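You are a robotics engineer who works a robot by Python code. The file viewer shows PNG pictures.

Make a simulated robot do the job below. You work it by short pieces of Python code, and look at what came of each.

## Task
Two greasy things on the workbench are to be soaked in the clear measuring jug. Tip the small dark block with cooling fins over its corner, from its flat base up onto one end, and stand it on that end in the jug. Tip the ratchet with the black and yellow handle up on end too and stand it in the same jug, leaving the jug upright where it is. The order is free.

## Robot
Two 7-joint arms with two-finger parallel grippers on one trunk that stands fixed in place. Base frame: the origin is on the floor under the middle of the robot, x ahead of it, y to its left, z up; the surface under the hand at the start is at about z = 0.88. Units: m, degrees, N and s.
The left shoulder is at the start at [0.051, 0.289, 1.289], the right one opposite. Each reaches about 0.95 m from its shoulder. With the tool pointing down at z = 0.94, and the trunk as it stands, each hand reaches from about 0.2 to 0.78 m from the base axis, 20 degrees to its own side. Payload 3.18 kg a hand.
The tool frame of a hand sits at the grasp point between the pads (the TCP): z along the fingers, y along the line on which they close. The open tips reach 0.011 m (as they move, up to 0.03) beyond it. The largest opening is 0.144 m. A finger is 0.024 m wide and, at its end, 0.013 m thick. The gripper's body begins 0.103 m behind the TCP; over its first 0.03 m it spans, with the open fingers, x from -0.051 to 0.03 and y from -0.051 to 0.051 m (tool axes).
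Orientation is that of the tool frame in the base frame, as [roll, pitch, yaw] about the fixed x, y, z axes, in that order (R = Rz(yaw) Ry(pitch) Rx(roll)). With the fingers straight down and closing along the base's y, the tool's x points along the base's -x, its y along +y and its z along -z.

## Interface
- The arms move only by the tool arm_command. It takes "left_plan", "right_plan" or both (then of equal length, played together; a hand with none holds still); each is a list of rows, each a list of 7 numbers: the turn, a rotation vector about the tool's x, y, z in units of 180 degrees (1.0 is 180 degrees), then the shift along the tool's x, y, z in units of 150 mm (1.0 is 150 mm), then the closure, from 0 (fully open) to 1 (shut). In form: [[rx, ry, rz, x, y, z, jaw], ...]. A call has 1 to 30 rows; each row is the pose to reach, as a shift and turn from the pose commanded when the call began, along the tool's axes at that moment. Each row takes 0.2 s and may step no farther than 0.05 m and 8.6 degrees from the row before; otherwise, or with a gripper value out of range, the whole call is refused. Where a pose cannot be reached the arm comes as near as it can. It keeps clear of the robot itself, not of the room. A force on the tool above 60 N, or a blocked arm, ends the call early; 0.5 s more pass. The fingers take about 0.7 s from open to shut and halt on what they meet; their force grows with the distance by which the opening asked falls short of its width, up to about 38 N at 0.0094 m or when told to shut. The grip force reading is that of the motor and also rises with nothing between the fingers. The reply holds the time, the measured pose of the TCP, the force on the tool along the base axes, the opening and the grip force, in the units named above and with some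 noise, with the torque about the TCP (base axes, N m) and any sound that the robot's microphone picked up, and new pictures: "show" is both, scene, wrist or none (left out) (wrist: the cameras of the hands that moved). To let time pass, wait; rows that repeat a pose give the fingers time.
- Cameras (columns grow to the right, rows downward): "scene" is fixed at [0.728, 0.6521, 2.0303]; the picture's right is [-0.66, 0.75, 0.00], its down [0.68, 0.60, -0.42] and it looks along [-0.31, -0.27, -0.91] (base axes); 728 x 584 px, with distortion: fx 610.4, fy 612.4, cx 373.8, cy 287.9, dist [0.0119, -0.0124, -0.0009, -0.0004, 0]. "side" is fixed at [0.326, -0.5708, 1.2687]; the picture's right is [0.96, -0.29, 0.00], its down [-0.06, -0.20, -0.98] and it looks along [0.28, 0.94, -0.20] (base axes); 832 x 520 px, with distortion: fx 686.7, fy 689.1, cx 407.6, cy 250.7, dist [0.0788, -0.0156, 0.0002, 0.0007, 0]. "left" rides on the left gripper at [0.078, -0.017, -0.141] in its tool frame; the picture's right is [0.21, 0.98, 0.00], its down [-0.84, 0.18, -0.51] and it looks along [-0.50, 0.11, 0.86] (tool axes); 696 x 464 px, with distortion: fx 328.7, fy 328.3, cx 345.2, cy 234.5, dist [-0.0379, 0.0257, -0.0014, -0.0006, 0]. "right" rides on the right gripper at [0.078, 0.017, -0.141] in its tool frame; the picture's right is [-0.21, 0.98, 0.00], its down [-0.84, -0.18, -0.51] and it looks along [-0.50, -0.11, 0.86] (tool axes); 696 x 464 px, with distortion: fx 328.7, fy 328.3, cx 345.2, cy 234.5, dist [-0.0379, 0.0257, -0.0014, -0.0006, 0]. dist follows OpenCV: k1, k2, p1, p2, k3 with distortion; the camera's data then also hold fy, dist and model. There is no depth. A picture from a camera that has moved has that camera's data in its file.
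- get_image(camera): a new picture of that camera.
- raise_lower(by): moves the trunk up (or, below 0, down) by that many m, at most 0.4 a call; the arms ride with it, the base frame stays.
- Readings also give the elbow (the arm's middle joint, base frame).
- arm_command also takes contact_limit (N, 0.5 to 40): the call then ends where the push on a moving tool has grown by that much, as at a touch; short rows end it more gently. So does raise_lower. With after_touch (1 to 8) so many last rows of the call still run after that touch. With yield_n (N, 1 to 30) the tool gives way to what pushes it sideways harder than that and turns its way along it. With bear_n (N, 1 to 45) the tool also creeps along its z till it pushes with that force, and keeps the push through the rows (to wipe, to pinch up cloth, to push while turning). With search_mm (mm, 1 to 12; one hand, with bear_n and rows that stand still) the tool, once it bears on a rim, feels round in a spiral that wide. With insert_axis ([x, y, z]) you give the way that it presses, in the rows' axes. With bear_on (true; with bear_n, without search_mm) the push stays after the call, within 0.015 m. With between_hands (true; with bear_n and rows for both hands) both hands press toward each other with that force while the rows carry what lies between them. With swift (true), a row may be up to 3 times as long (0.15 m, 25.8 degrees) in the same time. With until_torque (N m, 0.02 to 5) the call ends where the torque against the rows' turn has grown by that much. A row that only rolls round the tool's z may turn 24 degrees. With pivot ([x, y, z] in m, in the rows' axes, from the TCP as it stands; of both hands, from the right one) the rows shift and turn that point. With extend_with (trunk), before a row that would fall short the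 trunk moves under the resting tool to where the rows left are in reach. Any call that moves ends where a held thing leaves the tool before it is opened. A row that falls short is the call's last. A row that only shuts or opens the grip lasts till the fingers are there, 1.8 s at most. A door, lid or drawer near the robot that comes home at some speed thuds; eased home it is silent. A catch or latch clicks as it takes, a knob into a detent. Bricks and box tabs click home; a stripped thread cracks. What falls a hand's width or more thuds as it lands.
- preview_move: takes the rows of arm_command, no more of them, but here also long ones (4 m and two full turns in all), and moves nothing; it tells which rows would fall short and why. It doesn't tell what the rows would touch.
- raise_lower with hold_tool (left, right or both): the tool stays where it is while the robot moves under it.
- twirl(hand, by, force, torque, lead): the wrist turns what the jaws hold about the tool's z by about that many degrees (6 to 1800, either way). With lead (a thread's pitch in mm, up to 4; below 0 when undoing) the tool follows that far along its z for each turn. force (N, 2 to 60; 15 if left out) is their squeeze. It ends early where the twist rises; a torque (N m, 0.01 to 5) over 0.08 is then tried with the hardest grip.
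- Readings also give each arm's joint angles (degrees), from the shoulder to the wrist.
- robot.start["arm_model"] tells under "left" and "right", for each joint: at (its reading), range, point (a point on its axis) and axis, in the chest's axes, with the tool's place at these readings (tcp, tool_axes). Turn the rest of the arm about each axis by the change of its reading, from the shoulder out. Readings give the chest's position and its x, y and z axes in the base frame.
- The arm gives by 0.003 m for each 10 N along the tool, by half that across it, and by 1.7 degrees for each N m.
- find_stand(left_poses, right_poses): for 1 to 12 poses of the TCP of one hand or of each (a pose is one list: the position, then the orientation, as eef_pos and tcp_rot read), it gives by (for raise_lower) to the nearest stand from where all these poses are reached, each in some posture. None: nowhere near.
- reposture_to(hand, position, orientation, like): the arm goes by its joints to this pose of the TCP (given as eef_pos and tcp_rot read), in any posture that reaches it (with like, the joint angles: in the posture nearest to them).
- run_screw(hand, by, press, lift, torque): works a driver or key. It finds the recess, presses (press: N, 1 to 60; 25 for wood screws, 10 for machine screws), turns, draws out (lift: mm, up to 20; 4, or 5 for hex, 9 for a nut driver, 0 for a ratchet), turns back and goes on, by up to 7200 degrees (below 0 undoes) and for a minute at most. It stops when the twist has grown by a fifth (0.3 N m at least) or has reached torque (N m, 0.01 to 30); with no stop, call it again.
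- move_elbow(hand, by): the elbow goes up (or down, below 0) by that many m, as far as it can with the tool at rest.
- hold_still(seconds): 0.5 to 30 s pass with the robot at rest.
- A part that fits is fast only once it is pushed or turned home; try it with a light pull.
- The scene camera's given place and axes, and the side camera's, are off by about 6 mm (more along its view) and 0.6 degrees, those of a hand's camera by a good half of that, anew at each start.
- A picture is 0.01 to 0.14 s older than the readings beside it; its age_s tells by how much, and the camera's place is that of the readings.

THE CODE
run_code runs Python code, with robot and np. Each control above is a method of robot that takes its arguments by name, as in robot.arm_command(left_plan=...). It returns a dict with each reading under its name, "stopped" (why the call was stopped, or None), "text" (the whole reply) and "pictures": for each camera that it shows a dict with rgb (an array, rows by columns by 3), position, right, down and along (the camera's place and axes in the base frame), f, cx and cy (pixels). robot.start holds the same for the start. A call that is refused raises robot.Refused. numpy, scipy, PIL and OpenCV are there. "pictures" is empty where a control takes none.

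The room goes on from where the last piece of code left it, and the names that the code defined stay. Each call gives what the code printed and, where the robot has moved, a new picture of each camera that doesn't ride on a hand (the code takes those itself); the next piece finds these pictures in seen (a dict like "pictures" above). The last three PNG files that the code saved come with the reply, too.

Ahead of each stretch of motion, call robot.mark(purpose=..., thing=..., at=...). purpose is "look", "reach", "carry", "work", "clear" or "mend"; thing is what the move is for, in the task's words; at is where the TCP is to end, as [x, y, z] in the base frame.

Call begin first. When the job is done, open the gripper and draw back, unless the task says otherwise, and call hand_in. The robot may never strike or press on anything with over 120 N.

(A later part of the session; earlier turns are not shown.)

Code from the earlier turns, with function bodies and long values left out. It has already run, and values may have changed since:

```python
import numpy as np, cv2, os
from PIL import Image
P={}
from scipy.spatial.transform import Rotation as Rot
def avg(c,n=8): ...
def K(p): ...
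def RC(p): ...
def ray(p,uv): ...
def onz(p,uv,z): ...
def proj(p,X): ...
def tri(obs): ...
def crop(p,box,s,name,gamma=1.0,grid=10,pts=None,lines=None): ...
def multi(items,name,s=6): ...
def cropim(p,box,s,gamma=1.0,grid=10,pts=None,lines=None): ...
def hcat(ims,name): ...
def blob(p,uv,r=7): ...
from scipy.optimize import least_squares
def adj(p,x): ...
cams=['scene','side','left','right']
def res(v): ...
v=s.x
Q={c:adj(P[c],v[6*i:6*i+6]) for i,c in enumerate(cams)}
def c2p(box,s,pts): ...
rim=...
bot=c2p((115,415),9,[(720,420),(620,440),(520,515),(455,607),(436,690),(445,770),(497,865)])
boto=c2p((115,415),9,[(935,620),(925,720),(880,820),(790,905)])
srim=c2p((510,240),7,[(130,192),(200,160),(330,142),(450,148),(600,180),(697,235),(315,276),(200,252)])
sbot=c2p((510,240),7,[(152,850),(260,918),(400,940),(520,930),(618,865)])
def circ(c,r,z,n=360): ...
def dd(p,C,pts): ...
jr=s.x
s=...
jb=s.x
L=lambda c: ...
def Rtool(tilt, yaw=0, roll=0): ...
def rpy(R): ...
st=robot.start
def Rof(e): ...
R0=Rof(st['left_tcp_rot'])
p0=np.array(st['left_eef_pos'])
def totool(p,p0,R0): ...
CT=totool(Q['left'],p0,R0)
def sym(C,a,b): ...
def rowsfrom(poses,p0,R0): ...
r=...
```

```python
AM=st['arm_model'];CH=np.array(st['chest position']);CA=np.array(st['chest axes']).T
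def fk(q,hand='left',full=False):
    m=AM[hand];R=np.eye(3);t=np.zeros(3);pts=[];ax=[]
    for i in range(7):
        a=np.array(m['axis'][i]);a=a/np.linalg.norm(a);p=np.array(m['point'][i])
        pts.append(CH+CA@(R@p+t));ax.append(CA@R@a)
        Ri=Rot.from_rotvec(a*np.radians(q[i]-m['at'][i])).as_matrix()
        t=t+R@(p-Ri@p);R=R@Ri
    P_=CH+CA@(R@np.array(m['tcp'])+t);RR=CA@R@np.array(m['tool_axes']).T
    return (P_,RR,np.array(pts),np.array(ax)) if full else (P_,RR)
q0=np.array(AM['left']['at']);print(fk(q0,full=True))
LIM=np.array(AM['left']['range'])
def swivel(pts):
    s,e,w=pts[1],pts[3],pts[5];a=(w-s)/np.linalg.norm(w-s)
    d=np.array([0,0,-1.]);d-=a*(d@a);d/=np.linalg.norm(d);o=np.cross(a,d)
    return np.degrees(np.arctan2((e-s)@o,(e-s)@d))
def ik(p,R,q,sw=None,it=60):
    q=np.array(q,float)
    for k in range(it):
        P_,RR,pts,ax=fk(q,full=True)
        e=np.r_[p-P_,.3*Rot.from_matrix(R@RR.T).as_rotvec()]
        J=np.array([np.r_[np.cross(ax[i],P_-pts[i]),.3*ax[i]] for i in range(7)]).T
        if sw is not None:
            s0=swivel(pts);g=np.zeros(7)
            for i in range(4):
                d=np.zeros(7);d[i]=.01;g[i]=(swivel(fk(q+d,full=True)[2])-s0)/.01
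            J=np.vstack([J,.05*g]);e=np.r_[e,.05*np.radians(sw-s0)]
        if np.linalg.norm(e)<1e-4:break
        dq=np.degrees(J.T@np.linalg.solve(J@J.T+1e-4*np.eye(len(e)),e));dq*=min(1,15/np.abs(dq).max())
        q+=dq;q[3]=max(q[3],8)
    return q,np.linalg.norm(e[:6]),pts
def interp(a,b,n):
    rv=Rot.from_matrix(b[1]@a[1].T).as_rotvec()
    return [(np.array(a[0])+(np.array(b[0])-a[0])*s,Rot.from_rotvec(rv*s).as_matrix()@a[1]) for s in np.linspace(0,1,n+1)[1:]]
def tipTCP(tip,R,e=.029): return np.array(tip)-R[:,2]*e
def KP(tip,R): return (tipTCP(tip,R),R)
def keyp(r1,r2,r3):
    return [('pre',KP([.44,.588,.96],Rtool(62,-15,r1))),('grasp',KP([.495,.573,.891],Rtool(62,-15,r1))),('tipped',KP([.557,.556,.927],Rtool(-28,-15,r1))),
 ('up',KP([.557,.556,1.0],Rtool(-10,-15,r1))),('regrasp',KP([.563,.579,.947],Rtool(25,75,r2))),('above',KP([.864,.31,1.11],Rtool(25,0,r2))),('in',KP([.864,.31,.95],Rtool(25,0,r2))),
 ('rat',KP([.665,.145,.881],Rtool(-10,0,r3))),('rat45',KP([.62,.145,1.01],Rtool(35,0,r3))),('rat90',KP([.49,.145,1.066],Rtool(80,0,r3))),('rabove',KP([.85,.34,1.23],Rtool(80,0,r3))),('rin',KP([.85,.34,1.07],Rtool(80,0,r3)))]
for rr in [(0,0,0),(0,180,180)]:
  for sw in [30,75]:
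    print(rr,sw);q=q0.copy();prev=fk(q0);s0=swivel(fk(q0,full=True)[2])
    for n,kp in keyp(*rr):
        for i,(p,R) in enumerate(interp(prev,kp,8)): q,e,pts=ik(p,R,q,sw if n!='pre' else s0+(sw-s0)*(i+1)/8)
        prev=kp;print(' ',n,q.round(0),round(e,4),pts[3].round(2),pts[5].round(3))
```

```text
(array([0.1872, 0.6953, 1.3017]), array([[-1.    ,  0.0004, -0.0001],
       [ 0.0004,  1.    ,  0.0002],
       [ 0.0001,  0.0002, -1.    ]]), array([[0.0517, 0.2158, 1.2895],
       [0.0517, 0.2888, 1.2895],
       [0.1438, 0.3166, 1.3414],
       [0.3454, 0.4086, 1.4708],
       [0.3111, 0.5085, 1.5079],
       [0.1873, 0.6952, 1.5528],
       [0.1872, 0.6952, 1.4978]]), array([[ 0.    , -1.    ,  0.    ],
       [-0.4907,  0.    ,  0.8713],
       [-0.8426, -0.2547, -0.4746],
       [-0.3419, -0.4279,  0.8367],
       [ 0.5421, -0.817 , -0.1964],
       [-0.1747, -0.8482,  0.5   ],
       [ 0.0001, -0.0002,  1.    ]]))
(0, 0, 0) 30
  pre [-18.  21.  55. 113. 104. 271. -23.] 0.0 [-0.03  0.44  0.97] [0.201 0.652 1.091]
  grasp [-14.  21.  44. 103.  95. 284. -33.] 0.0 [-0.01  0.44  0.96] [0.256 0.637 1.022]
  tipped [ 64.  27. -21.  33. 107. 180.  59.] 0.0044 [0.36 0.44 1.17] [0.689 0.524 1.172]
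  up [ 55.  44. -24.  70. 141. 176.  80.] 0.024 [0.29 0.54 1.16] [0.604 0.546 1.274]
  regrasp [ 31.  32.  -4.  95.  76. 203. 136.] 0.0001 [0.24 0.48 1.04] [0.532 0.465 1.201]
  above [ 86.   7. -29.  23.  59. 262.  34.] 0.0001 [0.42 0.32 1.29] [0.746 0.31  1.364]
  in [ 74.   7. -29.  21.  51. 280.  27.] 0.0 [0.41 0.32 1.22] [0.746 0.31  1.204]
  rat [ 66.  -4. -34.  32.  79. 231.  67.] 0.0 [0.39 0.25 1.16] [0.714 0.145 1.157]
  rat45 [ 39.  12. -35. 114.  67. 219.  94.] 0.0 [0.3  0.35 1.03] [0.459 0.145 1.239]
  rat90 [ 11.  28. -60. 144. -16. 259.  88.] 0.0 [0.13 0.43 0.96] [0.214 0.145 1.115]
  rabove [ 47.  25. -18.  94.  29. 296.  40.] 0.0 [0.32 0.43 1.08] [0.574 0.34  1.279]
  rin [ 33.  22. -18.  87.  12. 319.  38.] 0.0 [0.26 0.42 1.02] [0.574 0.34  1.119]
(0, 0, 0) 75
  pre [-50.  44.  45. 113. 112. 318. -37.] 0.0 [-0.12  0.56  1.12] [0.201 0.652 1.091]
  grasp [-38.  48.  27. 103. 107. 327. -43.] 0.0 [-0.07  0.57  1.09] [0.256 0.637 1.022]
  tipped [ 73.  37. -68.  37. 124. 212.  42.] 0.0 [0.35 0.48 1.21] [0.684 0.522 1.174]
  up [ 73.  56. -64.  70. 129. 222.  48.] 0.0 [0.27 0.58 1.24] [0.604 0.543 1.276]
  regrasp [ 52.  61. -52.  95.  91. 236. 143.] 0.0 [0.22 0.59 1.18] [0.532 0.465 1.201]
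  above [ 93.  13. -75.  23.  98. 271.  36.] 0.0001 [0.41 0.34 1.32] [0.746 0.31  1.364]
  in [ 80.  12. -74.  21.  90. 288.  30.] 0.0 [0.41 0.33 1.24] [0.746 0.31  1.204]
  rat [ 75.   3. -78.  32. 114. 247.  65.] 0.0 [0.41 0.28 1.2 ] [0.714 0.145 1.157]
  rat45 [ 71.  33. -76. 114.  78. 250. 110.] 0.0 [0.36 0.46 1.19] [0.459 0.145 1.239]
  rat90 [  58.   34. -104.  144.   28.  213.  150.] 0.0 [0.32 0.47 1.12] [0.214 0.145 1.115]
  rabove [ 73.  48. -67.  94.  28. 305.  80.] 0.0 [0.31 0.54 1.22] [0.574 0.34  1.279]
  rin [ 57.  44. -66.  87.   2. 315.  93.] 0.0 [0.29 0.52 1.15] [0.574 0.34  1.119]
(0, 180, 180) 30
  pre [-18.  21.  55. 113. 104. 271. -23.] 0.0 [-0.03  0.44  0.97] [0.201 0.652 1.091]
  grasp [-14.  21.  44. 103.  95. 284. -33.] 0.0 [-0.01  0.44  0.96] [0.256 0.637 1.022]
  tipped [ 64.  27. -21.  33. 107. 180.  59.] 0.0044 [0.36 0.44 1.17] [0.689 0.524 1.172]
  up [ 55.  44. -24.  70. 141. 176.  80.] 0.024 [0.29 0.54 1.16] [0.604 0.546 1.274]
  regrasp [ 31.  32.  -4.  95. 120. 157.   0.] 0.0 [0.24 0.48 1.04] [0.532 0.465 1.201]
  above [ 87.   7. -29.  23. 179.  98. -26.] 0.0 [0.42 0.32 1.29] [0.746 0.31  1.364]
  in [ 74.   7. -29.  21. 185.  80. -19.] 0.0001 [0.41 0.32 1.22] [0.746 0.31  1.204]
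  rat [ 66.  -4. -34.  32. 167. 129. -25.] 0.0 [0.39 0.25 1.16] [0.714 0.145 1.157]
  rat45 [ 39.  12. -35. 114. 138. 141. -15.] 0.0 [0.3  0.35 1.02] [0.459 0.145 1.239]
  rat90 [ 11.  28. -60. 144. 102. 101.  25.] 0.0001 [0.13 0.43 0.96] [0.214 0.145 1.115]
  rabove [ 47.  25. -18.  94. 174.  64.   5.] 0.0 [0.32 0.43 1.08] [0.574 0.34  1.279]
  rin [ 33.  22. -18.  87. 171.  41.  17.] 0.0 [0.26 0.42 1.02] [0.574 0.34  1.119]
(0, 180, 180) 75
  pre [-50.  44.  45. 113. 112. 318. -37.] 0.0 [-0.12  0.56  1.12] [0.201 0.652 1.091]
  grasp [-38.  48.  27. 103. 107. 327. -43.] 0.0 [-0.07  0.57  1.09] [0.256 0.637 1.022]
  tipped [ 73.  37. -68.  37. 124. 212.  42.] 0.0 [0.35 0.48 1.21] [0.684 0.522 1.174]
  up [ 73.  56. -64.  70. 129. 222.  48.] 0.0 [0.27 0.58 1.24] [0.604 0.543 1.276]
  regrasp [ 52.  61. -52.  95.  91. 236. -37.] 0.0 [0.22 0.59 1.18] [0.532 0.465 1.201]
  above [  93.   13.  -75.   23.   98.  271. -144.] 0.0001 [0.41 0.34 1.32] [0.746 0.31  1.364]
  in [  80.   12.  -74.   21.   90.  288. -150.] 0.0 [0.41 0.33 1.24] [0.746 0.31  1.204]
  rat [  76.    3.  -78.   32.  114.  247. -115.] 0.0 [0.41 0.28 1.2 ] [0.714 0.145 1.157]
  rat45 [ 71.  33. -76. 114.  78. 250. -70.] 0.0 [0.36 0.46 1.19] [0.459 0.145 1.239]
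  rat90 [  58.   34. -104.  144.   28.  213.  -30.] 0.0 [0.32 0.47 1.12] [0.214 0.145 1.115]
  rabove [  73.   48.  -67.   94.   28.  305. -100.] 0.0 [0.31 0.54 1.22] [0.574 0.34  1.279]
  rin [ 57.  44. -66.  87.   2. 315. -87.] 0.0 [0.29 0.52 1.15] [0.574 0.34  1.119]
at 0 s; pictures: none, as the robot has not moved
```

```python
def linedev(qa,qb):
    T=np.array([fk(qa+(qb-qa)*s)[0] for s in np.linspace(0,1,41)]);a,b=T[0],T[-1];u=(b-a)/np.linalg.norm(b-a)
    t=np.clip((T-a)@u,0,np.linalg.norm(b-a));return np.linalg.norm(T-a-np.outer(t,u),axis=1).max().round(3),T[:,2].min().round(3),T[20].round(2)
for pos,t in [((.40,.59,1.10),55),((.42,.59,1.05),62),((.42,.62,1.15),40)]:
  for sw in [20,45,60,75,90,110]:
    q,e,pts=ik(np.array(pos),Rtool(t,-15),[-30,45,20,105,100,-60,-35],sw)
    print(pos,t,sw,q.round(0),round(e,4),pts[3].round(2),linedev(q0,q))
for sw in [45,75,100]:
    prev=(np.array((.40,.59,1.10)),Rtool(55,-15));q,e,pts=ik(*prev,[-30,45,20,105,100,-60,-35],sw);print(sw)
    for n,kp in keyp(0,180,180)[1:]:
        for p,R in interp(prev,kp,10): q,e,pts=ik(p,R,q)
        prev=kp;print(' ',n,q.round(0),round(e,4),pts[3].round(2),round(swivel(pts)))
```

```text
(0.4, 0.59, 1.1) 55 20 [  -7.   31.   62.  123.  117. -122.   14.] 0.0 [0.03 0.5  0.99] (np.float64(0.276), np.float64(1.1), array([0.16, 0.84, 1.53]))
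(0.4, 0.59, 1.1) 55 45 [-30.  41.  62. 123. 112. -91.   3.] 0.0 [-0.06  0.55  1.06] (np.float64(0.264), np.float64(1.1), array([0.12, 0.84, 1.51]))
(0.4, 0.59, 1.1) 55 60 [-45.  46.  65. 123. 111. -74.  -3.] 0.0 [-0.1   0.57  1.12] (np.float64(0.26), np.float64(1.1), array([0.09, 0.84, 1.5 ]))
(0.4, 0.59, 1.1) 55 75 [-63.  51.  71. 123. 113. -57. -10.] 0.0 [-0.13  0.59  1.19] (np.float64(0.261), np.float64(1.1), array([0.06, 0.83, 1.48]))
(0.4, 0.59, 1.1) 55 90 [-84.  54.  79. 123. 118. -41. -19.] 0.0 [-0.13  0.6   1.26] (np.float64(0.269), np.float64(1.1), array([0.03, 0.84, 1.47]))
(0.4, 0.59, 1.1) 55 110 [-113.   56.   93.  123.  139.  -23.  -43.] 0.0 [-0.11  0.61  1.36] (np.float64(0.296), np.float64(1.1), array([-0.02,  0.86,  1.43]))
(0.42, 0.59, 1.05) 62 20 [  -9.   23.   60.  119.  108. -106.   -6.] 0.0 [0.02 0.45 0.97] (np.float64(0.269), np.float64(1.05), array([0.2 , 0.85, 1.49]))
(0.42, 0.59, 1.05) 62 45 [-29.  34.  55. 119. 107. -78. -13.] 0.0 [-0.07  0.51  1.03] (np.float64(0.258), np.float64(1.05), array([0.16, 0.84, 1.49]))
(0.42, 0.59, 1.05) 62 60 [-42.  41.  55. 119. 108. -61. -18.] 0.0 [-0.11  0.55  1.09] (np.float64(0.252), np.float64(1.05), array([0.14, 0.84, 1.48]))
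(0.42, 0.59, 1.05) 62 75 [-56.  48.  57. 119. 111. -46. -24.] 0.0 [-0.12  0.58  1.15] (np.float64(0.245), np.float64(1.05), array([0.11, 0.84, 1.48]))
(0.42, 0.59, 1.05) 62 90 [-73.  55.  62. 119. 120. -30. -35.] 0.0 [-0.12  0.6   1.22] (np.float64(0.246), np.float64(1.05), array([0.08, 0.85, 1.47]))
(0.42, 0.59, 1.05) 62 110 [-102.   61.   75.  119.  160.  -15.  -77.] 0.0 [-0.1   0.62  1.31] (np.float64(0.274), np.float64(1.05), array([0.05, 0.89, 1.42]))
(0.42, 0.62, 1.15) 40 20 [   8.   46.   52.  114.  134. -153.   45.] 0.0 [0.1  0.57 1.06] (np.float64(0.36), np.float64(1.15), array([0.18, 0.83, 1.63]))
(0.42, 0.62, 1.15) 40 45 [ -19.   58.   59.  114.  121. -115.   24.] 0.0 [0.01 0.61 1.12] (np.float64(0.336), np.float64(1.15), array([0.12, 0.85, 1.59]))
(0.42, 0.62, 1.15) 40 60 [-42.  64.  69. 114. 120. -97.  16.] 0.0 [-0.03  0.63  1.18] (np.float64(0.324), np.float64(1.15), array([0.08, 0.86, 1.56]))
(0.42, 0.62, 1.15) 40 75 [-70.  66.  86. 114. 121. -80.   8.] 0.0 [-0.06  0.63  1.25] (np.float64(0.322), np.float64(1.15), array([0.02, 0.87, 1.52]))
(0.42, 0.62, 1.15) 40 90 [-99.  65. 104. 114. 125. -64.  -1.] 0.0 [-0.07  0.63  1.32] (np.float64(0.337), np.float64(1.15), array([-0.03,  0.87,  1.49]))
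(0.42, 0.62, 1.15) 40 110 [-131.   59.  121.  114.  137.  -46.  -17.] 0.0 [-0.06  0.61  1.41] (np.float64(0.365), np.float64(1.15), array([-0.1 ,  0.87,  1.45]))
45
  grasp [-13.  19.  45. 103.  95. -78. -33.] 0.0 [-0.    0.43  0.96] 28
  tipped [  67.   33.  -46.   37.  117. -163.   51.] 0.0 [0.35 0.47 1.18] 55
  up [  62.   52.  -42.   70.  131. -157.   60.] 0.0 [0.28 0.56 1.19] 60
  regrasp [  31.   35.   -6.   95.  125. -204.    4.] 0.0 [0.23 0.49 1.05] 33
  above [  85.    3.   -6.   23.  155. -260.  -31.] 0.0 [0.42 0.3  1.29] 6
  in [  73.    2.   -1.   21.  159. -278.  -25.] 0.0001 [0.41 0.3  1.21] 1
  rat [  64.   -7.  -19.   32.  148. -228.  -32.] 0.0 [0.39 0.23 1.16] 14
  rat45 [  36.    8.  -31.  114.  132. -217.  -22.] 0.0 [0.29 0.32 1.01] 24
  rat90 [  -2.   19.  -49.  144.  107. -274.   21.] 0.0 [0.06 0.39 0.94] 14
  rabove [  49.   29.  -24.   94.  175. -297.   11.] 0.0 [0.31 0.45 1.1 ] 36
  rin [  34.   24.  -20.   87.  170. -319.   19.] 0.0 [0.26 0.43 1.02] 32
75
  grasp [-37.  47.  28. 103. 106. -35. -42.] 0.0 [-0.07  0.57  1.08] 73
  tipped [ -83.  151.   25.   37.  171. -109.   13.] 0.0 [0.38 0.45 1.3 ] 151
  up [-57. 137.  22.  70. 154. -85.  13.] 0.0 [0.3  0.53 1.41] 139
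  regrasp [-58. 129.  28.  95. 103. -73. -43.] 0.0 [0.27 0.56 1.39] 130
  above [ -80.  168.   69.   23.  130.  -79. -147.] 0.0 [0.41 0.34 1.34] 111
  in [ -93.  169.   67.   21.  124.  -63. -152.] 0.0001 [0.41 0.33 1.26] 113
  rat [ -95.  178.   65.   32.  144.  -98. -123.] 0.0 [0.41 0.27 1.25] 113
  rat45 [-64. 156.  50. 114.  78. -65. -60.] 0.0 [0.37 0.41 1.42] 126
  rat90 [ -72.  185.   32.  144.  104. -173.   67.] 0.0 [0.4  0.24 1.38] 142
  rabove [ -75.  132.   66.   94.  178. -311.   85.] 0.0 [0.31 0.54 1.35] 106
  rin [ -94.  135.   69.   87.  153. -310.  102.] 0.0 [0.33 0.53 1.26] 107
100
  grasp [-49.  62.  23. 103. 132. -15. -66.] 0.0 [-0.05  0.62  1.17] 96
  tipped [ -99.  142.   86.   37.  135. -134.   33.] 0.0 [0.35 0.49 1.24] 97
  up [ -92.  122.   91.   70.  131. -123.   40.] 0.0 [0.27 0.58 1.28] 90
  regrasp [-108.  115.  100.   95.   94. -111.  -38.] 0.0 [0.23 0.6  1.24] 89
  above [ -88.  168.  114.   23.   90.  -91. -144.] 0.0 [0.41 0.34 1.31] 66
  in [-101.  169.  112.   21.   84.  -73. -150.] 0.0001 [0.41 0.33 1.23] 69
  rat [-107.  178.  112.   32.  107. -117. -114.] 0.0 [0.4  0.27 1.19] 65
  rat45 [-111.  147.  107.  114.   78. -113.  -70.] 0.0 [0.36 0.46 1.18] 73
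  rat90 [-128.  145.   82.  144.   19. -140.  -41.] 0.0 [0.3  0.47 1.09] 69
  rabove [-83. 130.  78.  94.  25. -50. -78.] 0.0 [0.31 0.55 1.31] 98
  rin [-102.  134.   80.   87.   -0.  -49.  -61.] 0.0 [0.32 0.53 1.23] 98
at 0 s; pictures: none, as the robot has not moved
```

```python
ZT=.8767
BY=-14.9;bu=np.array([np.cos(np.radians(BY)),np.sin(np.radians(BY)),0]);bv=np.array([-bu[1],bu[0],0]);ez=np.array([0,0,1.])
BC=np.array([.4999,.5718,ZT])
def rotabout(pose,piv,axis,deg):
    M=Rot.from_rotvec(np.array(axis)*np.radians(deg)).as_matrix();return (piv+M@(pose[0]-piv),M@pose[1])
def blockseq(T,r2=180):
    g=KP(BC+ez*.0155,Rtool(T,BY));piv=BC+bu*.045
    S=[(g[0]-bu*.07+ez*.12,g[1]),g]+[rotabout(g,piv,bv,a) for a in(22,45,67,90)]
    S+=[KP([.557,.556,1.0],Rtool(-10,-15)),KP([.563,.579,1.0],Rtool(25,75,r2)),KP([.563,.579,.947],Rtool(25,75,r2)),KP([.864,.31,1.11],Rtool(25,0,r2)),KP([.864,.31,.95],Rtool(25,0,r2))]
    return S
for T in [62,70]:
  for r2 in [0,180]:
    r=robot.preview_move(left_plan=rowsfrom([(p,R,.5) for p,R in blockseq(T,r2)],p0,R0));print(T,r2,r['text'])
out=[]
for x in [.3,.4,.5]:
 for y in [.6,.75]:
  for z in [1.05,1.2]:
   for t in [70,90]:
    for yw in [-15,15]:
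     for sw in [0,30]:
      q,e,pts=ik(np.array([x,y,z]),Rtool(t,yw),[0,25,50,115,100,-90,-15],sw,30)
      if e<1e-3 and (q>LIM[:,0]).all() and (q<LIM[:,1]).all(): out.append((linedev(q0,q)[0],x,y,z,t,yw,sw,q.round(0)))
for o in sorted(out,key=lambda o:o[0])[:25]:print(o)
```

```text
62 0 left hand would fall short: row 8, 9, 10, 11 (row 8: the arm would meet the robot's body; short by 0.009 m and 63.0 degrees; another posture of the arm reaches the last pose; with extend_with the robot looks for a place from which the rows are in reach)
62 180 left hand would fall short: row 8, 9, 10, 11 (row 8: the arm would meet the robot's body; short by 0.009 m and 61.0 degrees; another posture of the arm reaches the last pose; with extend_with the robot looks for a place from which the rows are in reach)
70 0 left hand would fall short: row 8, 9, 10, 11 (row 8: the arm would meet the robot's body; short by 0.008 m and 59.0 degrees; another posture of the arm reaches the last pose; with extend_with the robot looks for a place from which the rows are in reach)
70 180 left hand would fall short: row 8, 9, 10, 11 (row 8: the arm would meet the robot's body; short by 0.009 m and 64.0 degrees; another posture of the arm reaches the last pose; with extend_with the robot looks for a place from which the rows are in reach)
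(np.float64(0.135), 0.3, 0.6, 1.05, 90, 15, 30, array([-27., -10.,  68., 132., 107., -55., -47.]))
(np.float64(0.142), 0.3, 0.6, 1.05, 70, 15, 30, array([-27.,  -1.,  71., 141.,  88., -76.,  -9.]))
(np.float64(0.148), 0.3, 0.6, 1.05, 90, 15, 0, array([ -0., -16.,  89., 132., 109., -90., -37.]))
(np.float64(0.155), 0.3, 0.6, 1.05, 70, 15, 0, array([  -0.,   -7.,   85.,  141.,   98., -110.,   -7.]))
(np.float64(0.158), 0.4, 0.6, 1.05, 90, 15, 30, array([-27.,   3.,  50., 129.,  81., -35., -36.]))
(np.float64(0.166), 0.4, 0.6, 1.05, 90, 15, 0, array([ -5., -11.,  66., 129.,  89., -66., -39.]))
(np.float64(0.188), 0.4, 0.6, 1.2, 90, 15, 0, array([  2.,   5.,  67., 143.,  80., -84.,  -1.]))
(np.float64(0.2), 0.4, 0.6, 1.2, 90, 15, 30, array([-23.,  18.,  59., 143.,  67., -55.,   9.]))
(np.float64(0.201), 0.4, 0.6, 1.05, 70, 15, 0, array([ -1.,  -2.,  64., 137.,  75., -94.,  -6.]))
(np.float64(0.205), 0.3, 0.6, 1.05, 70, -15, 30, array([ -25.,   15.,   76.,  120.,  128., -102.,  -20.]))
(np.float64(0.205), 0.4, 0.6, 1.05, 70, 15, 30, array([-24.,  12.,  53., 137.,  66., -67.,   6.]))
(np.float64(0.206), 0.3, 0.75, 1.05, 70, 15, 30, array([-24.,  18.,  76., 115.,  98., -77., -16.]))
(np.float64(0.206), 0.3, 0.75, 1.05, 90, 15, 30, array([-23.,  11.,  74., 108., 116., -59., -48.]))
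(np.float64(0.209), 0.5, 0.6, 1.05, 90, 15, 0, array([ -2.,  -3.,  50., 121.,  70., -50., -35.]))
(np.float64(0.215), 0.3, 0.6, 1.2, 90, -15, 30, array([-26.,  20.,  82., 124., 140., -86., -20.]))
(np.float64(0.216), 0.3, 0.75, 1.2, 90, 15, 30, array([-26.,  23.,  82., 120., 107., -63., -18.]))
(np.float64(0.216), 0.4, 0.75, 1.05, 90, 15, 30, array([-19.,  18.,  61., 105., 103., -45., -47.]))
(np.float64(0.22), 0.3, 0.75, 1.05, 90, 15, 0, array([  0.,   8.,  89., 108., 110., -90., -37.]))
(np.float64(0.221), 0.3, 0.6, 1.05, 90, -15, 30, array([-23.,   8.,  73., 112., 140., -93., -42.]))
(np.float64(0.223), 0.4, 0.75, 1.2, 90, 15, 30, array([-20.,  30.,  68., 117.,  90., -54., -12.]))
(np.float64(0.224), 0.3, 0.6, 1.05, 70, -15, 0, array([   1.,   11.,   87.,  120.,  140., -146.,    6.]))
(np.float64(0.224), 0.3, 0.75, 1.05, 70, 15, 0, array([   1.,   15.,   87.,  115.,   99., -109.,  -12.]))
(np.float64(0.225), 0.4, 0.75, 1.05, 90, 15, 0, array([  3.,   9.,  75., 105.,  97., -74., -41.]))
(np.float64(0.226), 0.3, 0.6, 1.05, 90, -15, 0, array([   0.,    5.,   89.,  112.,  142., -129.,  -17.]))
(np.float64(0.226), 0.5, 0.6, 1.05, 90, 15, 30, array([-19.,  16.,  35., 121.,  49., -26., -10.]))
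at 0 s; pictures: scene, side
```

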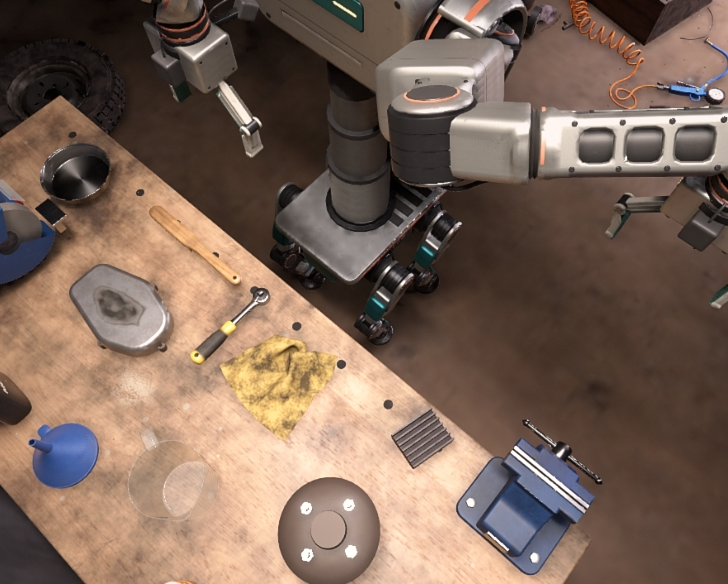

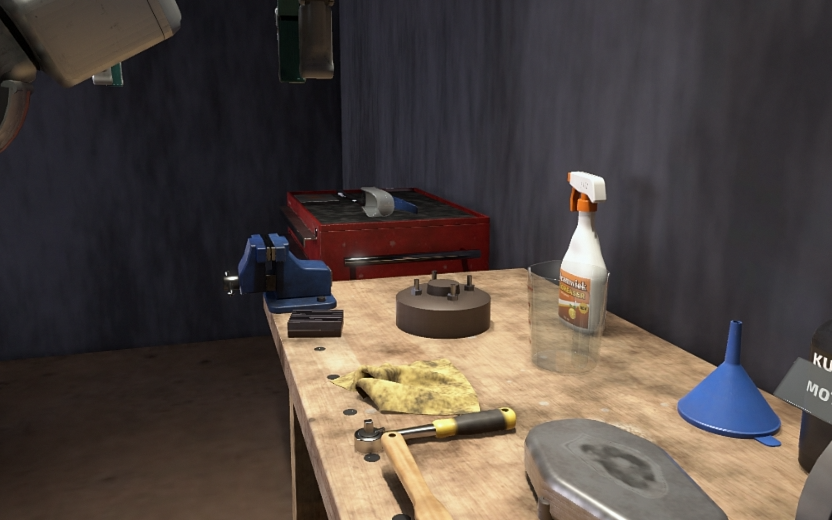

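```python
R0r=Rof(st['right_tcp_rot']);p0r=np.array(st['right_eef_pos'])
def fullseq(T,hd,r2,r3,tj=25,tr=-5,amax=90):
    g=KP(BC+ez*.0155,Rtool(T,BY));piv=BC+bu*.045
    S=[(g[0]-bu*.07+ez*.12,g[1]),g]+[rotabout(g,piv,bv,a) for a in(22,45,67,90)]
    c=piv+bu*.014;hv=np.array([np.cos(np.radians(hd)),np.sin(np.radians(hd)),0])
    S+=[KP(c+ez*.11,Rtool(T-90,BY)),KP(c+ez*.11+hv*.02,Rtool(tj,hd,r2)),KP(c+ez*.07+hv*.022,Rtool(tj,hd,r2)),KP([.66,.45,1.1],Rtool(tj,hd/2,r2)),KP([.862,.31,1.11],Rtool(tj,0,r2)),KP([.862,.31,.95],Rtool(tj,0,r2)),KP([.845,.31,1.06],Rtool(tj,0,r2))]
    g=KP([.65,.145,.881],Rtool(tr,0,r3));piv=np.array([.48,.145,ZT])
    S+=[(g[0]+ez*.1,g[1]),g]+[rotabout(g,piv,[0,-1,0],a*amax) for a in(.25,.5,.75,1)]
    S+=[KP([.85,.34,1.22],Rtool(tr+90,0,r3)),KP([.85,.34,1.055],Rtool(tr+90,0,r3))]
    return S
def prev(S,right=None):
    kw=dict(left_plan=rowsfrom([(p,R,.5) for p,R in S],p0,R0))
    if right is not None: kw['right_plan']=rowsfrom([(right,R0r,0)]*len(S),p0r,R0r)
    try: return robot.preview_move(**kw)['text'][:230]
    except robot.Refused as e: return 'REF '+str(e)
for right in [None,[.42,-.2,1.25]]:
  for hd in [75,-105]:
    for r2 in [0,180]:
        print(right,hd,r2,prev(fullseq(68,hd,r2,r2),right))
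```

```text
None 75 0 left hand would fall short: row 8, 9, 10, 11, 12, 13, 14, 15, 16, 17, 18, 19, 20, 21 (row 8: the arm would meet the robot's body; short by 0.007 m and 56.0 degrees; another posture of the arm reaches the last pose; with extend_wit
None 75 180 left hand would fall short: row 8, 9, 10, 11, 12, 13, 14, 15, 16, 17, 18, 19, 20, 21 (row 8: the arm would meet the robot's body; short by 0.008 m and 54.0 degrees; another posture of the arm reaches the last pose; with extend_wit
None -105 0 left hand would fall short: row 10, 11, 12, 13, 14, 15, 16, 17, 18, 19, 20, 21 (row 10: the arm would meet the robot's body; short by 0.016 m and 4.0 degrees; another posture of the arm reaches the last pose; with extend_with the 
None -105 180 left hand would fall short: row 10, 11, 12, 13, 14, 15, 16, 17, 18, 19, 20, 21 (row 10: joint 6, 7 at its end (1 is at the shoulder); short by 0.024 m and 6.0 degrees; another posture of the arm reaches the last pose; with extend_
[0.42, -0.2, 1.25] 75 0 left hand would fall short: row 8, 9, 10, 11, 12, 13, 14, 15, 16, 17, 18, 19, 20, 21 (row 8: the arm would meet the robot's body; short by 0.007 m and 56.0 degrees; another posture of the arm reaches the last pose; with extend_wit
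[0.42, -0.2, 1.25] 75 180 left hand would fall short: row 8, 9, 10, 11, 12, 13, 14, 15, 16, 17, 18, 19, 20, 21 (row 8: the arm would meet the robot's body; short by 0.008 m and 54.0 degrees; another posture of the arm reaches the last pose; with extend_wit
[0.42, -0.2, 1.25] -105 0 left hand would fall short: row 10, 11, 12, 13, 14, 15, 16, 17, 18, 19, 20, 21 (row 10: the arm would meet the robot's body; short by 0.016 m and 4.0 degrees; another posture of the arm reaches the last pose; with extend_with the 
[0.42, -0.2, 1.25] -105 180 left hand would fall short: row 10, 11, 12, 13, 14, 15, 16, 17, 18, 19, 20, 21 (row 10: joint 6, 7 at its end (1 is at the shoulder); short by 0.024 m and 6.0 degrees; another posture of the arm reaches the last pose; with extend_
at 0 s; pictures: scene, side
```

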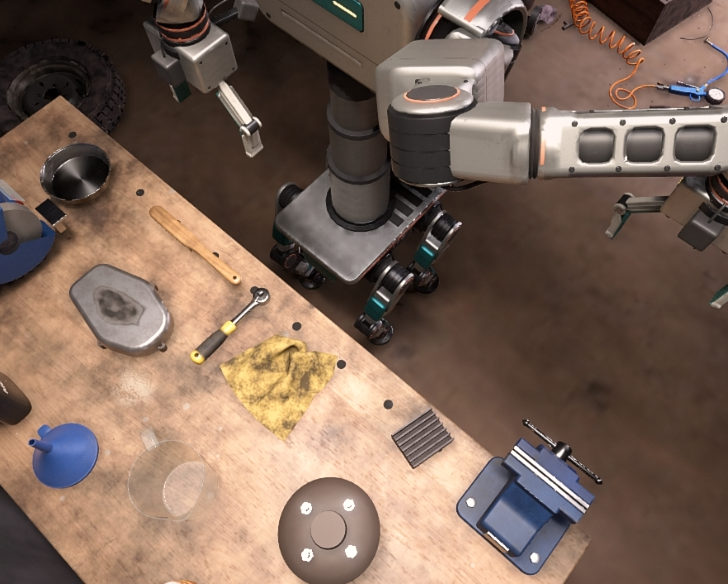

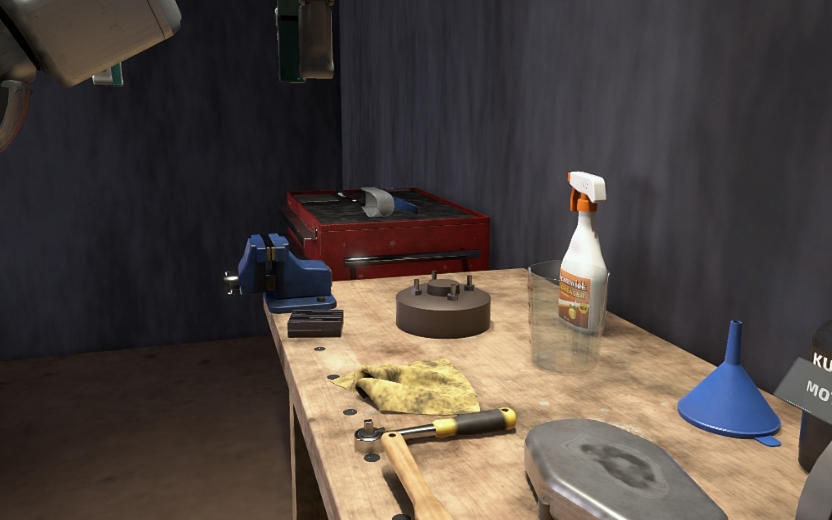

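```python
out=[];gR=Rtool(70,BY)
for x in [.28,.33,.38]:
 for y in [.54,.58,.62]:
  for z in [1.04,1.08]:
   for t in [70,80]:
    for yw in [-15,-5,5]:
     for sw in [25,40]:
      q,e,pts=ik(np.array([x,y,z]),Rtool(t,yw),[-25,10,65,125,100,-80,-15],sw,20)
      if e<1e-3 and q[3]<136 and q[1]>2:
        d=linedev(q0,q)[0]
        if d<.188: out.append((round(np.degrees(Rot.from_matrix(gR.T@Rtool(t,yw)).magnitude())),d,x,y,z,t,yw,sw,q.round(0),pts[3].round(2)))
for o in sorted(out,key=lambda o:o[0])[:40]:print(o)
```

```text
(0, np.float64(0.178), 0.28, 0.54, 1.04, 70, -15, 25, array([ -22.,    4.,   79.,  130.,  129., -110.,  -16.]), array([-0.08,  0.34,  0.95]))
(0, np.float64(0.171), 0.28, 0.54, 1.04, 70, -15, 40, array([-34.,   7.,  72., 130., 126., -92., -26.]), array([-0.14,  0.36,  0.99]))
(0, np.float64(0.185), 0.28, 0.54, 1.08, 70, -15, 25, array([ -22.,    8.,   81.,  133.,  132., -111.,   -8.]), array([-0.08,  0.37,  0.96]))
(0, np.float64(0.179), 0.28, 0.54, 1.08, 70, -15, 40, array([-35.,  11.,  76., 133., 128., -92., -19.]), array([-0.15,  0.39,  1.  ]))
(0, np.float64(0.186), 0.33, 0.54, 1.08, 70, -15, 40, array([-33.,  16.,  68., 133., 119., -84., -17.]), array([-0.13,  0.42,  1.  ]))
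(10, np.float64(0.176), 0.28, 0.54, 1.04, 80, -15, 40, array([-33.,   3.,  71., 126., 133., -87., -38.]), array([-0.14,  0.34,  0.98]))
(10, np.float64(0.177), 0.28, 0.54, 1.08, 80, -15, 25, array([ -22.,    3.,   80.,  129.,  135., -104.,  -20.]), array([-0.08,  0.34,  0.95]))
(10, np.float64(0.171), 0.28, 0.54, 1.08, 80, -15, 40, array([-34.,   6.,  74., 129., 133., -86., -32.]), array([-0.14,  0.36,  0.99]))
(10, np.float64(0.172), 0.28, 0.58, 1.04, 70, -5, 25, array([ -22.,    3.,   80.,  130.,  119., -102.,  -17.]), array([-0.08,  0.34,  0.95]))
(10, np.float64(0.165), 0.28, 0.58, 1.04, 70, -5, 40, array([-34.,   6.,  73., 130., 117., -83., -25.]), array([-0.14,  0.36,  0.99]))
(10, np.float64(0.181), 0.28, 0.58, 1.08, 70, -5, 25, array([ -22.,    7.,   82.,  133.,  122., -103.,   -9.]), array([-0.08,  0.37,  0.96]))
(10, np.float64(0.175), 0.28, 0.58, 1.08, 70, -5, 40, array([-35.,  10.,  77., 133., 119., -85., -17.]), array([-0.15,  0.38,  1.  ]))
(10, np.float64(0.184), 0.28, 0.62, 1.04, 70, -5, 40, array([-34.,  11.,  75., 123., 120., -84., -26.]), array([-0.14,  0.39,  0.99]))
(10, np.float64(0.179), 0.33, 0.54, 1.08, 80, -15, 25, array([-21.,   7.,  72., 129., 125., -95., -22.]), array([-0.07,  0.36,  0.95]))
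(10, np.float64(0.174), 0.33, 0.54, 1.08, 80, -15, 40, array([-33.,  11.,  67., 129., 125., -77., -32.]), array([-0.13,  0.39,  0.99]))
(10, np.float64(0.181), 0.33, 0.58, 1.04, 70, -5, 25, array([-21.,   7.,  71., 130., 110., -94., -17.]), array([-0.07,  0.36,  0.95]))
(10, np.float64(0.175), 0.33, 0.58, 1.04, 70, -5, 40, array([-33.,  12.,  66., 130., 108., -76., -22.]), array([-0.13,  0.39,  0.99]))
(10, np.float64(0.185), 0.33, 0.58, 1.08, 70, -5, 25, array([-21.,  11.,  74., 133., 112., -96.,  -8.]), array([-0.07,  0.39,  0.96]))
(10, np.float64(0.181), 0.33, 0.58, 1.08, 70, -5, 40, array([-34.,  15.,  69., 133., 110., -78., -14.]), array([-0.13,  0.41,  1.  ]))
(14, np.float64(0.167), 0.28, 0.58, 1.04, 80, -5, 40, array([-34.,   2.,  72., 126., 125., -78., -39.]), array([-0.14,  0.33,  0.98]))
(14, np.float64(0.172), 0.28, 0.58, 1.08, 80, -5, 25, array([-22.,   2.,  82., 130., 126., -95., -22.]), array([-0.08,  0.33,  0.95]))
(14, np.float64(0.165), 0.28, 0.58, 1.08, 80, -5, 40, array([-35.,   5.,  75., 130., 125., -78., -31.]), array([-0.15,  0.35,  0.99]))
(14, np.float64(0.185), 0.28, 0.62, 1.08, 80, -5, 40, array([-34.,  10.,  76., 123., 127., -79., -33.]), array([-0.14,  0.38,  0.99]))
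(14, np.float64(0.164), 0.33, 0.54, 1.04, 80, -5, 40, array([-34.,   2.,  62., 132., 112., -66., -37.]), array([-0.14,  0.33,  0.98]))
(14, np.float64(0.18), 0.33, 0.58, 1.04, 80, -5, 25, array([-21.,   2.,  71., 126., 116., -85., -31.]), array([-0.07,  0.33,  0.95]))
(14, np.float64(0.176), 0.33, 0.58, 1.04, 80, -5, 40, array([-33.,   7.,  64., 126., 116., -68., -38.]), array([-0.13,  0.36,  0.98]))
(14, np.float64(0.171), 0.33, 0.58, 1.08, 80, -5, 25, array([-21.,   6.,  73., 130., 116., -86., -23.]), array([-0.07,  0.36,  0.95]))
(14, np.float64(0.166), 0.33, 0.58, 1.08, 80, -5, 40, array([-33.,  10.,  67., 130., 116., -69., -30.]), array([-0.13,  0.38,  0.99]))
(14, np.float64(0.185), 0.33, 0.62, 1.08, 80, -5, 40, array([-33.,  15.,  69., 123., 119., -71., -32.]), array([-0.13,  0.41,  0.99]))
(14, np.float64(0.185), 0.38, 0.54, 1.04, 80, -5, 40, array([-33.,   9.,  54., 130., 103., -57., -34.]), array([-0.13,  0.37,  0.98]))
(14, np.float64(0.18), 0.38, 0.54, 1.08, 80, -5, 25, array([-21.,   6.,  62., 134., 103., -76., -21.]), array([-0.07,  0.35,  0.95]))
(14, np.float64(0.176), 0.38, 0.54, 1.08, 80, -5, 40, array([-33.,  12.,  57., 134., 101., -59., -24.]), array([-0.12,  0.39,  0.99]))
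(14, np.float64(0.183), 0.38, 0.58, 1.08, 80, -5, 40, array([-31.,  16.,  60., 128., 107., -62., -27.]), array([-0.11,  0.42,  0.99]))
(20, np.float64(0.167), 0.28, 0.62, 1.04, 70, 5, 25, array([-22.,   3.,  80., 130., 109., -93., -16.]), array([-0.08,  0.34,  0.95]))
(20, np.float64(0.16), 0.28, 0.62, 1.04, 70, 5, 40, array([-34.,   6.,  73., 130., 107., -75., -21.]), array([-0.14,  0.36,  0.99]))
(20, np.float64(0.178), 0.28, 0.62, 1.08, 70, 5, 25, array([-22.,   7.,  82., 134., 111., -95.,  -8.]), array([-0.08,  0.37,  0.96]))
(20, np.float64(0.171), 0.28, 0.62, 1.08, 70, 5, 40, array([-35.,  10.,  77., 134., 108., -77., -14.]), array([-0.15,  0.38,  1.  ]))
(20, np.float64(0.172), 0.33, 0.62, 1.04, 70, 5, 25, array([-21.,   7.,  71., 130.,  99., -85., -15.]), array([-0.07,  0.36,  0.95]))
(20, np.float64(0.166), 0.33, 0.62, 1.04, 70, 5, 40, array([-33.,  11.,  66., 130.,  97., -69., -17.]), array([-0.13,  0.39,  0.99]))
(20, np.float64(0.181), 0.33, 0.62, 1.08, 70, 5, 25, array([-21.,  11.,  73., 133., 101., -89.,  -6.]), array([-0.07,  0.39,  0.96]))
at 0 s; pictures: none, as the robot has not moved
```

```python
pos=np.array([.33,.58,1.07]);Rg=Rtool(70,-5)
q,e,pts=ik(pos,Rg,[-29,13,69,132,110,-83,-14],35);print(q,linedev(q0,q))
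g=KP(BC+ez*.0155,Rtool(70,BY))
robot.mark(purpose='reach',thing='small dark block with cooling fins',at=[float(x) for x in g[0]])
def show(r,h='left'):
    print(r['text'])
S=robot.reposture_to(hand='left',position=[float(x) for x in pos],orientation=[float(x) for x in rpy(Rg)],like=[float(x) for x in q]);show(S)
W1=avg('left',4);Image.fromarray(W1['rgb']).save('a.png')
```

```text
[-29.2951  12.7812  69.9138 132.1649 109.8251 -83.2561 -14.2795] (np.float64(0.179), np.float64(1.07), array([0.15, 0.84, 1.4 ]))
time: 11.1
left_eef_pos: [0.3292, 0.58, 1.0701]
left_tcp_rot: [180.0, 70.2, 174.9]
left_wrist_force: [-0.2, -0.2, -0.6]
left_wrist_torque: [0.0, 0.0, -0.01]
left_gripper_width: 0.1439
left_finger_force: 0.0
left_joint angles: [-53.2, 22.8, 63.5, 131.9, 109.3, -50.5, -25.9]
left_elbow: [-0.202, 0.4598, 1.0874]
right_eef_pos: [0.4137, 0.0714, 1.2984]
right_tcp_rot: [179.9, 0.1, 180.0]
right_wrist_force: [-0.2, 0.0, 0.2]
right_wrist_torque: [-0.02, -0.01, -0.05]
right_gripper_width: 0.1436
right_finger_force: 0.0
right_joint angles: [122.5, -0.2, -86.0, 81.3, -99.8, 121.1, -136.5]
right_elbow: [0.3554, -0.2567, 1.4861]
trunk travel left (down, up): [-0.369, 0.0]
chest position: [0.0318, 0.0002, 1.2901]
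chest axes: [[1.0, 0.0, -0.0031], [0.0, 1.0, 0.0], [0.0031, 0.0, 1.0]]
at 11 s; pictures: scene, side, a.png
```

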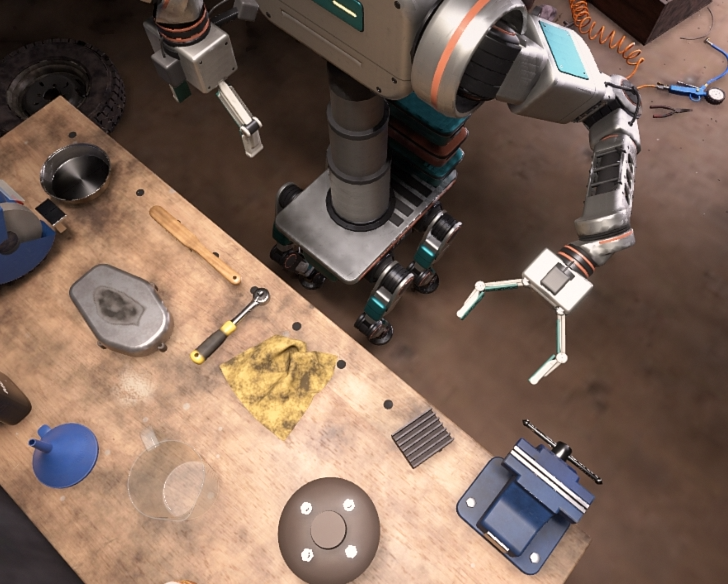

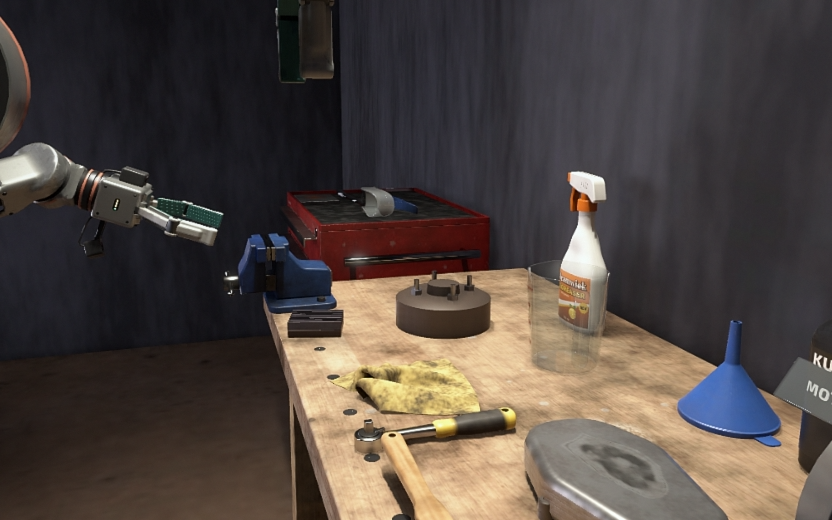

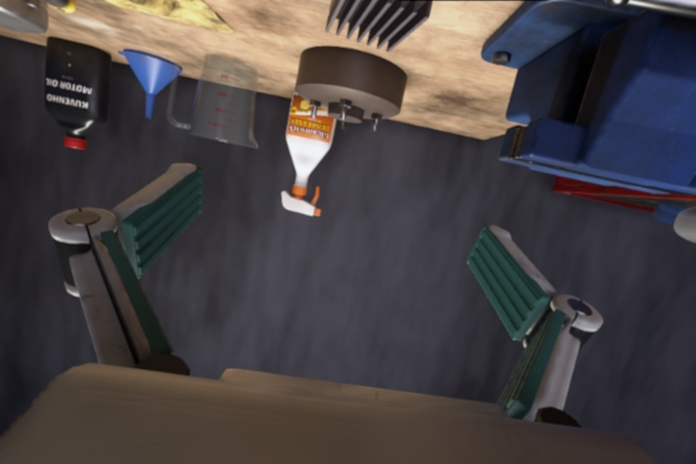

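```python
S1=S;pS,RS=p0.copy(),R0.copy()
p0=np.array([.33,.58,1.07]);R0=Rtool(70,-5)
for right in [None,[.42,-.2,1.25]]:
  for hd in [75,-105]:
    for r2 in [0,180]:
        print(right,hd,r2,prev(fullseq(68,hd,r2,r2),right))
P1={c:avg(c,6) for c in['scene','side']}
DV={c:v[6*i:6*i+6] for i,c in enumerate(cams)}
Q1={c:adj(P1[c],DV[c]) for c in P1}
pm=np.array(S['left_eef_pos']);Rm=Rof(S['left_tcp_rot'])
G=np.array([[sx*.012,sy*.072,.011] for sx in(-1,1) for sy in(-1,1)]+[[-.0135,sy*.087,-.05] for sy in(-1,1)])@Rm.T+pm
cropim(Q1['scene'],(445,260,585,395),8,1,pts=proj(Q1['scene'],G)).save('a.png')
cropim(Q1['side'],(130,180,240,260),10,.7,pts=proj(Q1['side'],G)).save('b.png')
hcat([cropim(W1,(135,45,275,160),6,.7),cropim(W1,(295,0,445,140),6,.6)],'c.png')
```

```text
None 75 0 every row is in reach
None 75 180 every row is in reach
None -105 0 every row is in reach
None -105 180 every row is in reach
[0.42, -0.2, 1.25] 75 0 every row is in reach
[0.42, -0.2, 1.25] 75 180 every row is in reach
[0.42, -0.2, 1.25] -105 0 every row is in reach
[0.42, -0.2, 1.25] -105 180 every row is in reach
at 11 s; pictures: scene, side, a.png, b.png, c.png
```

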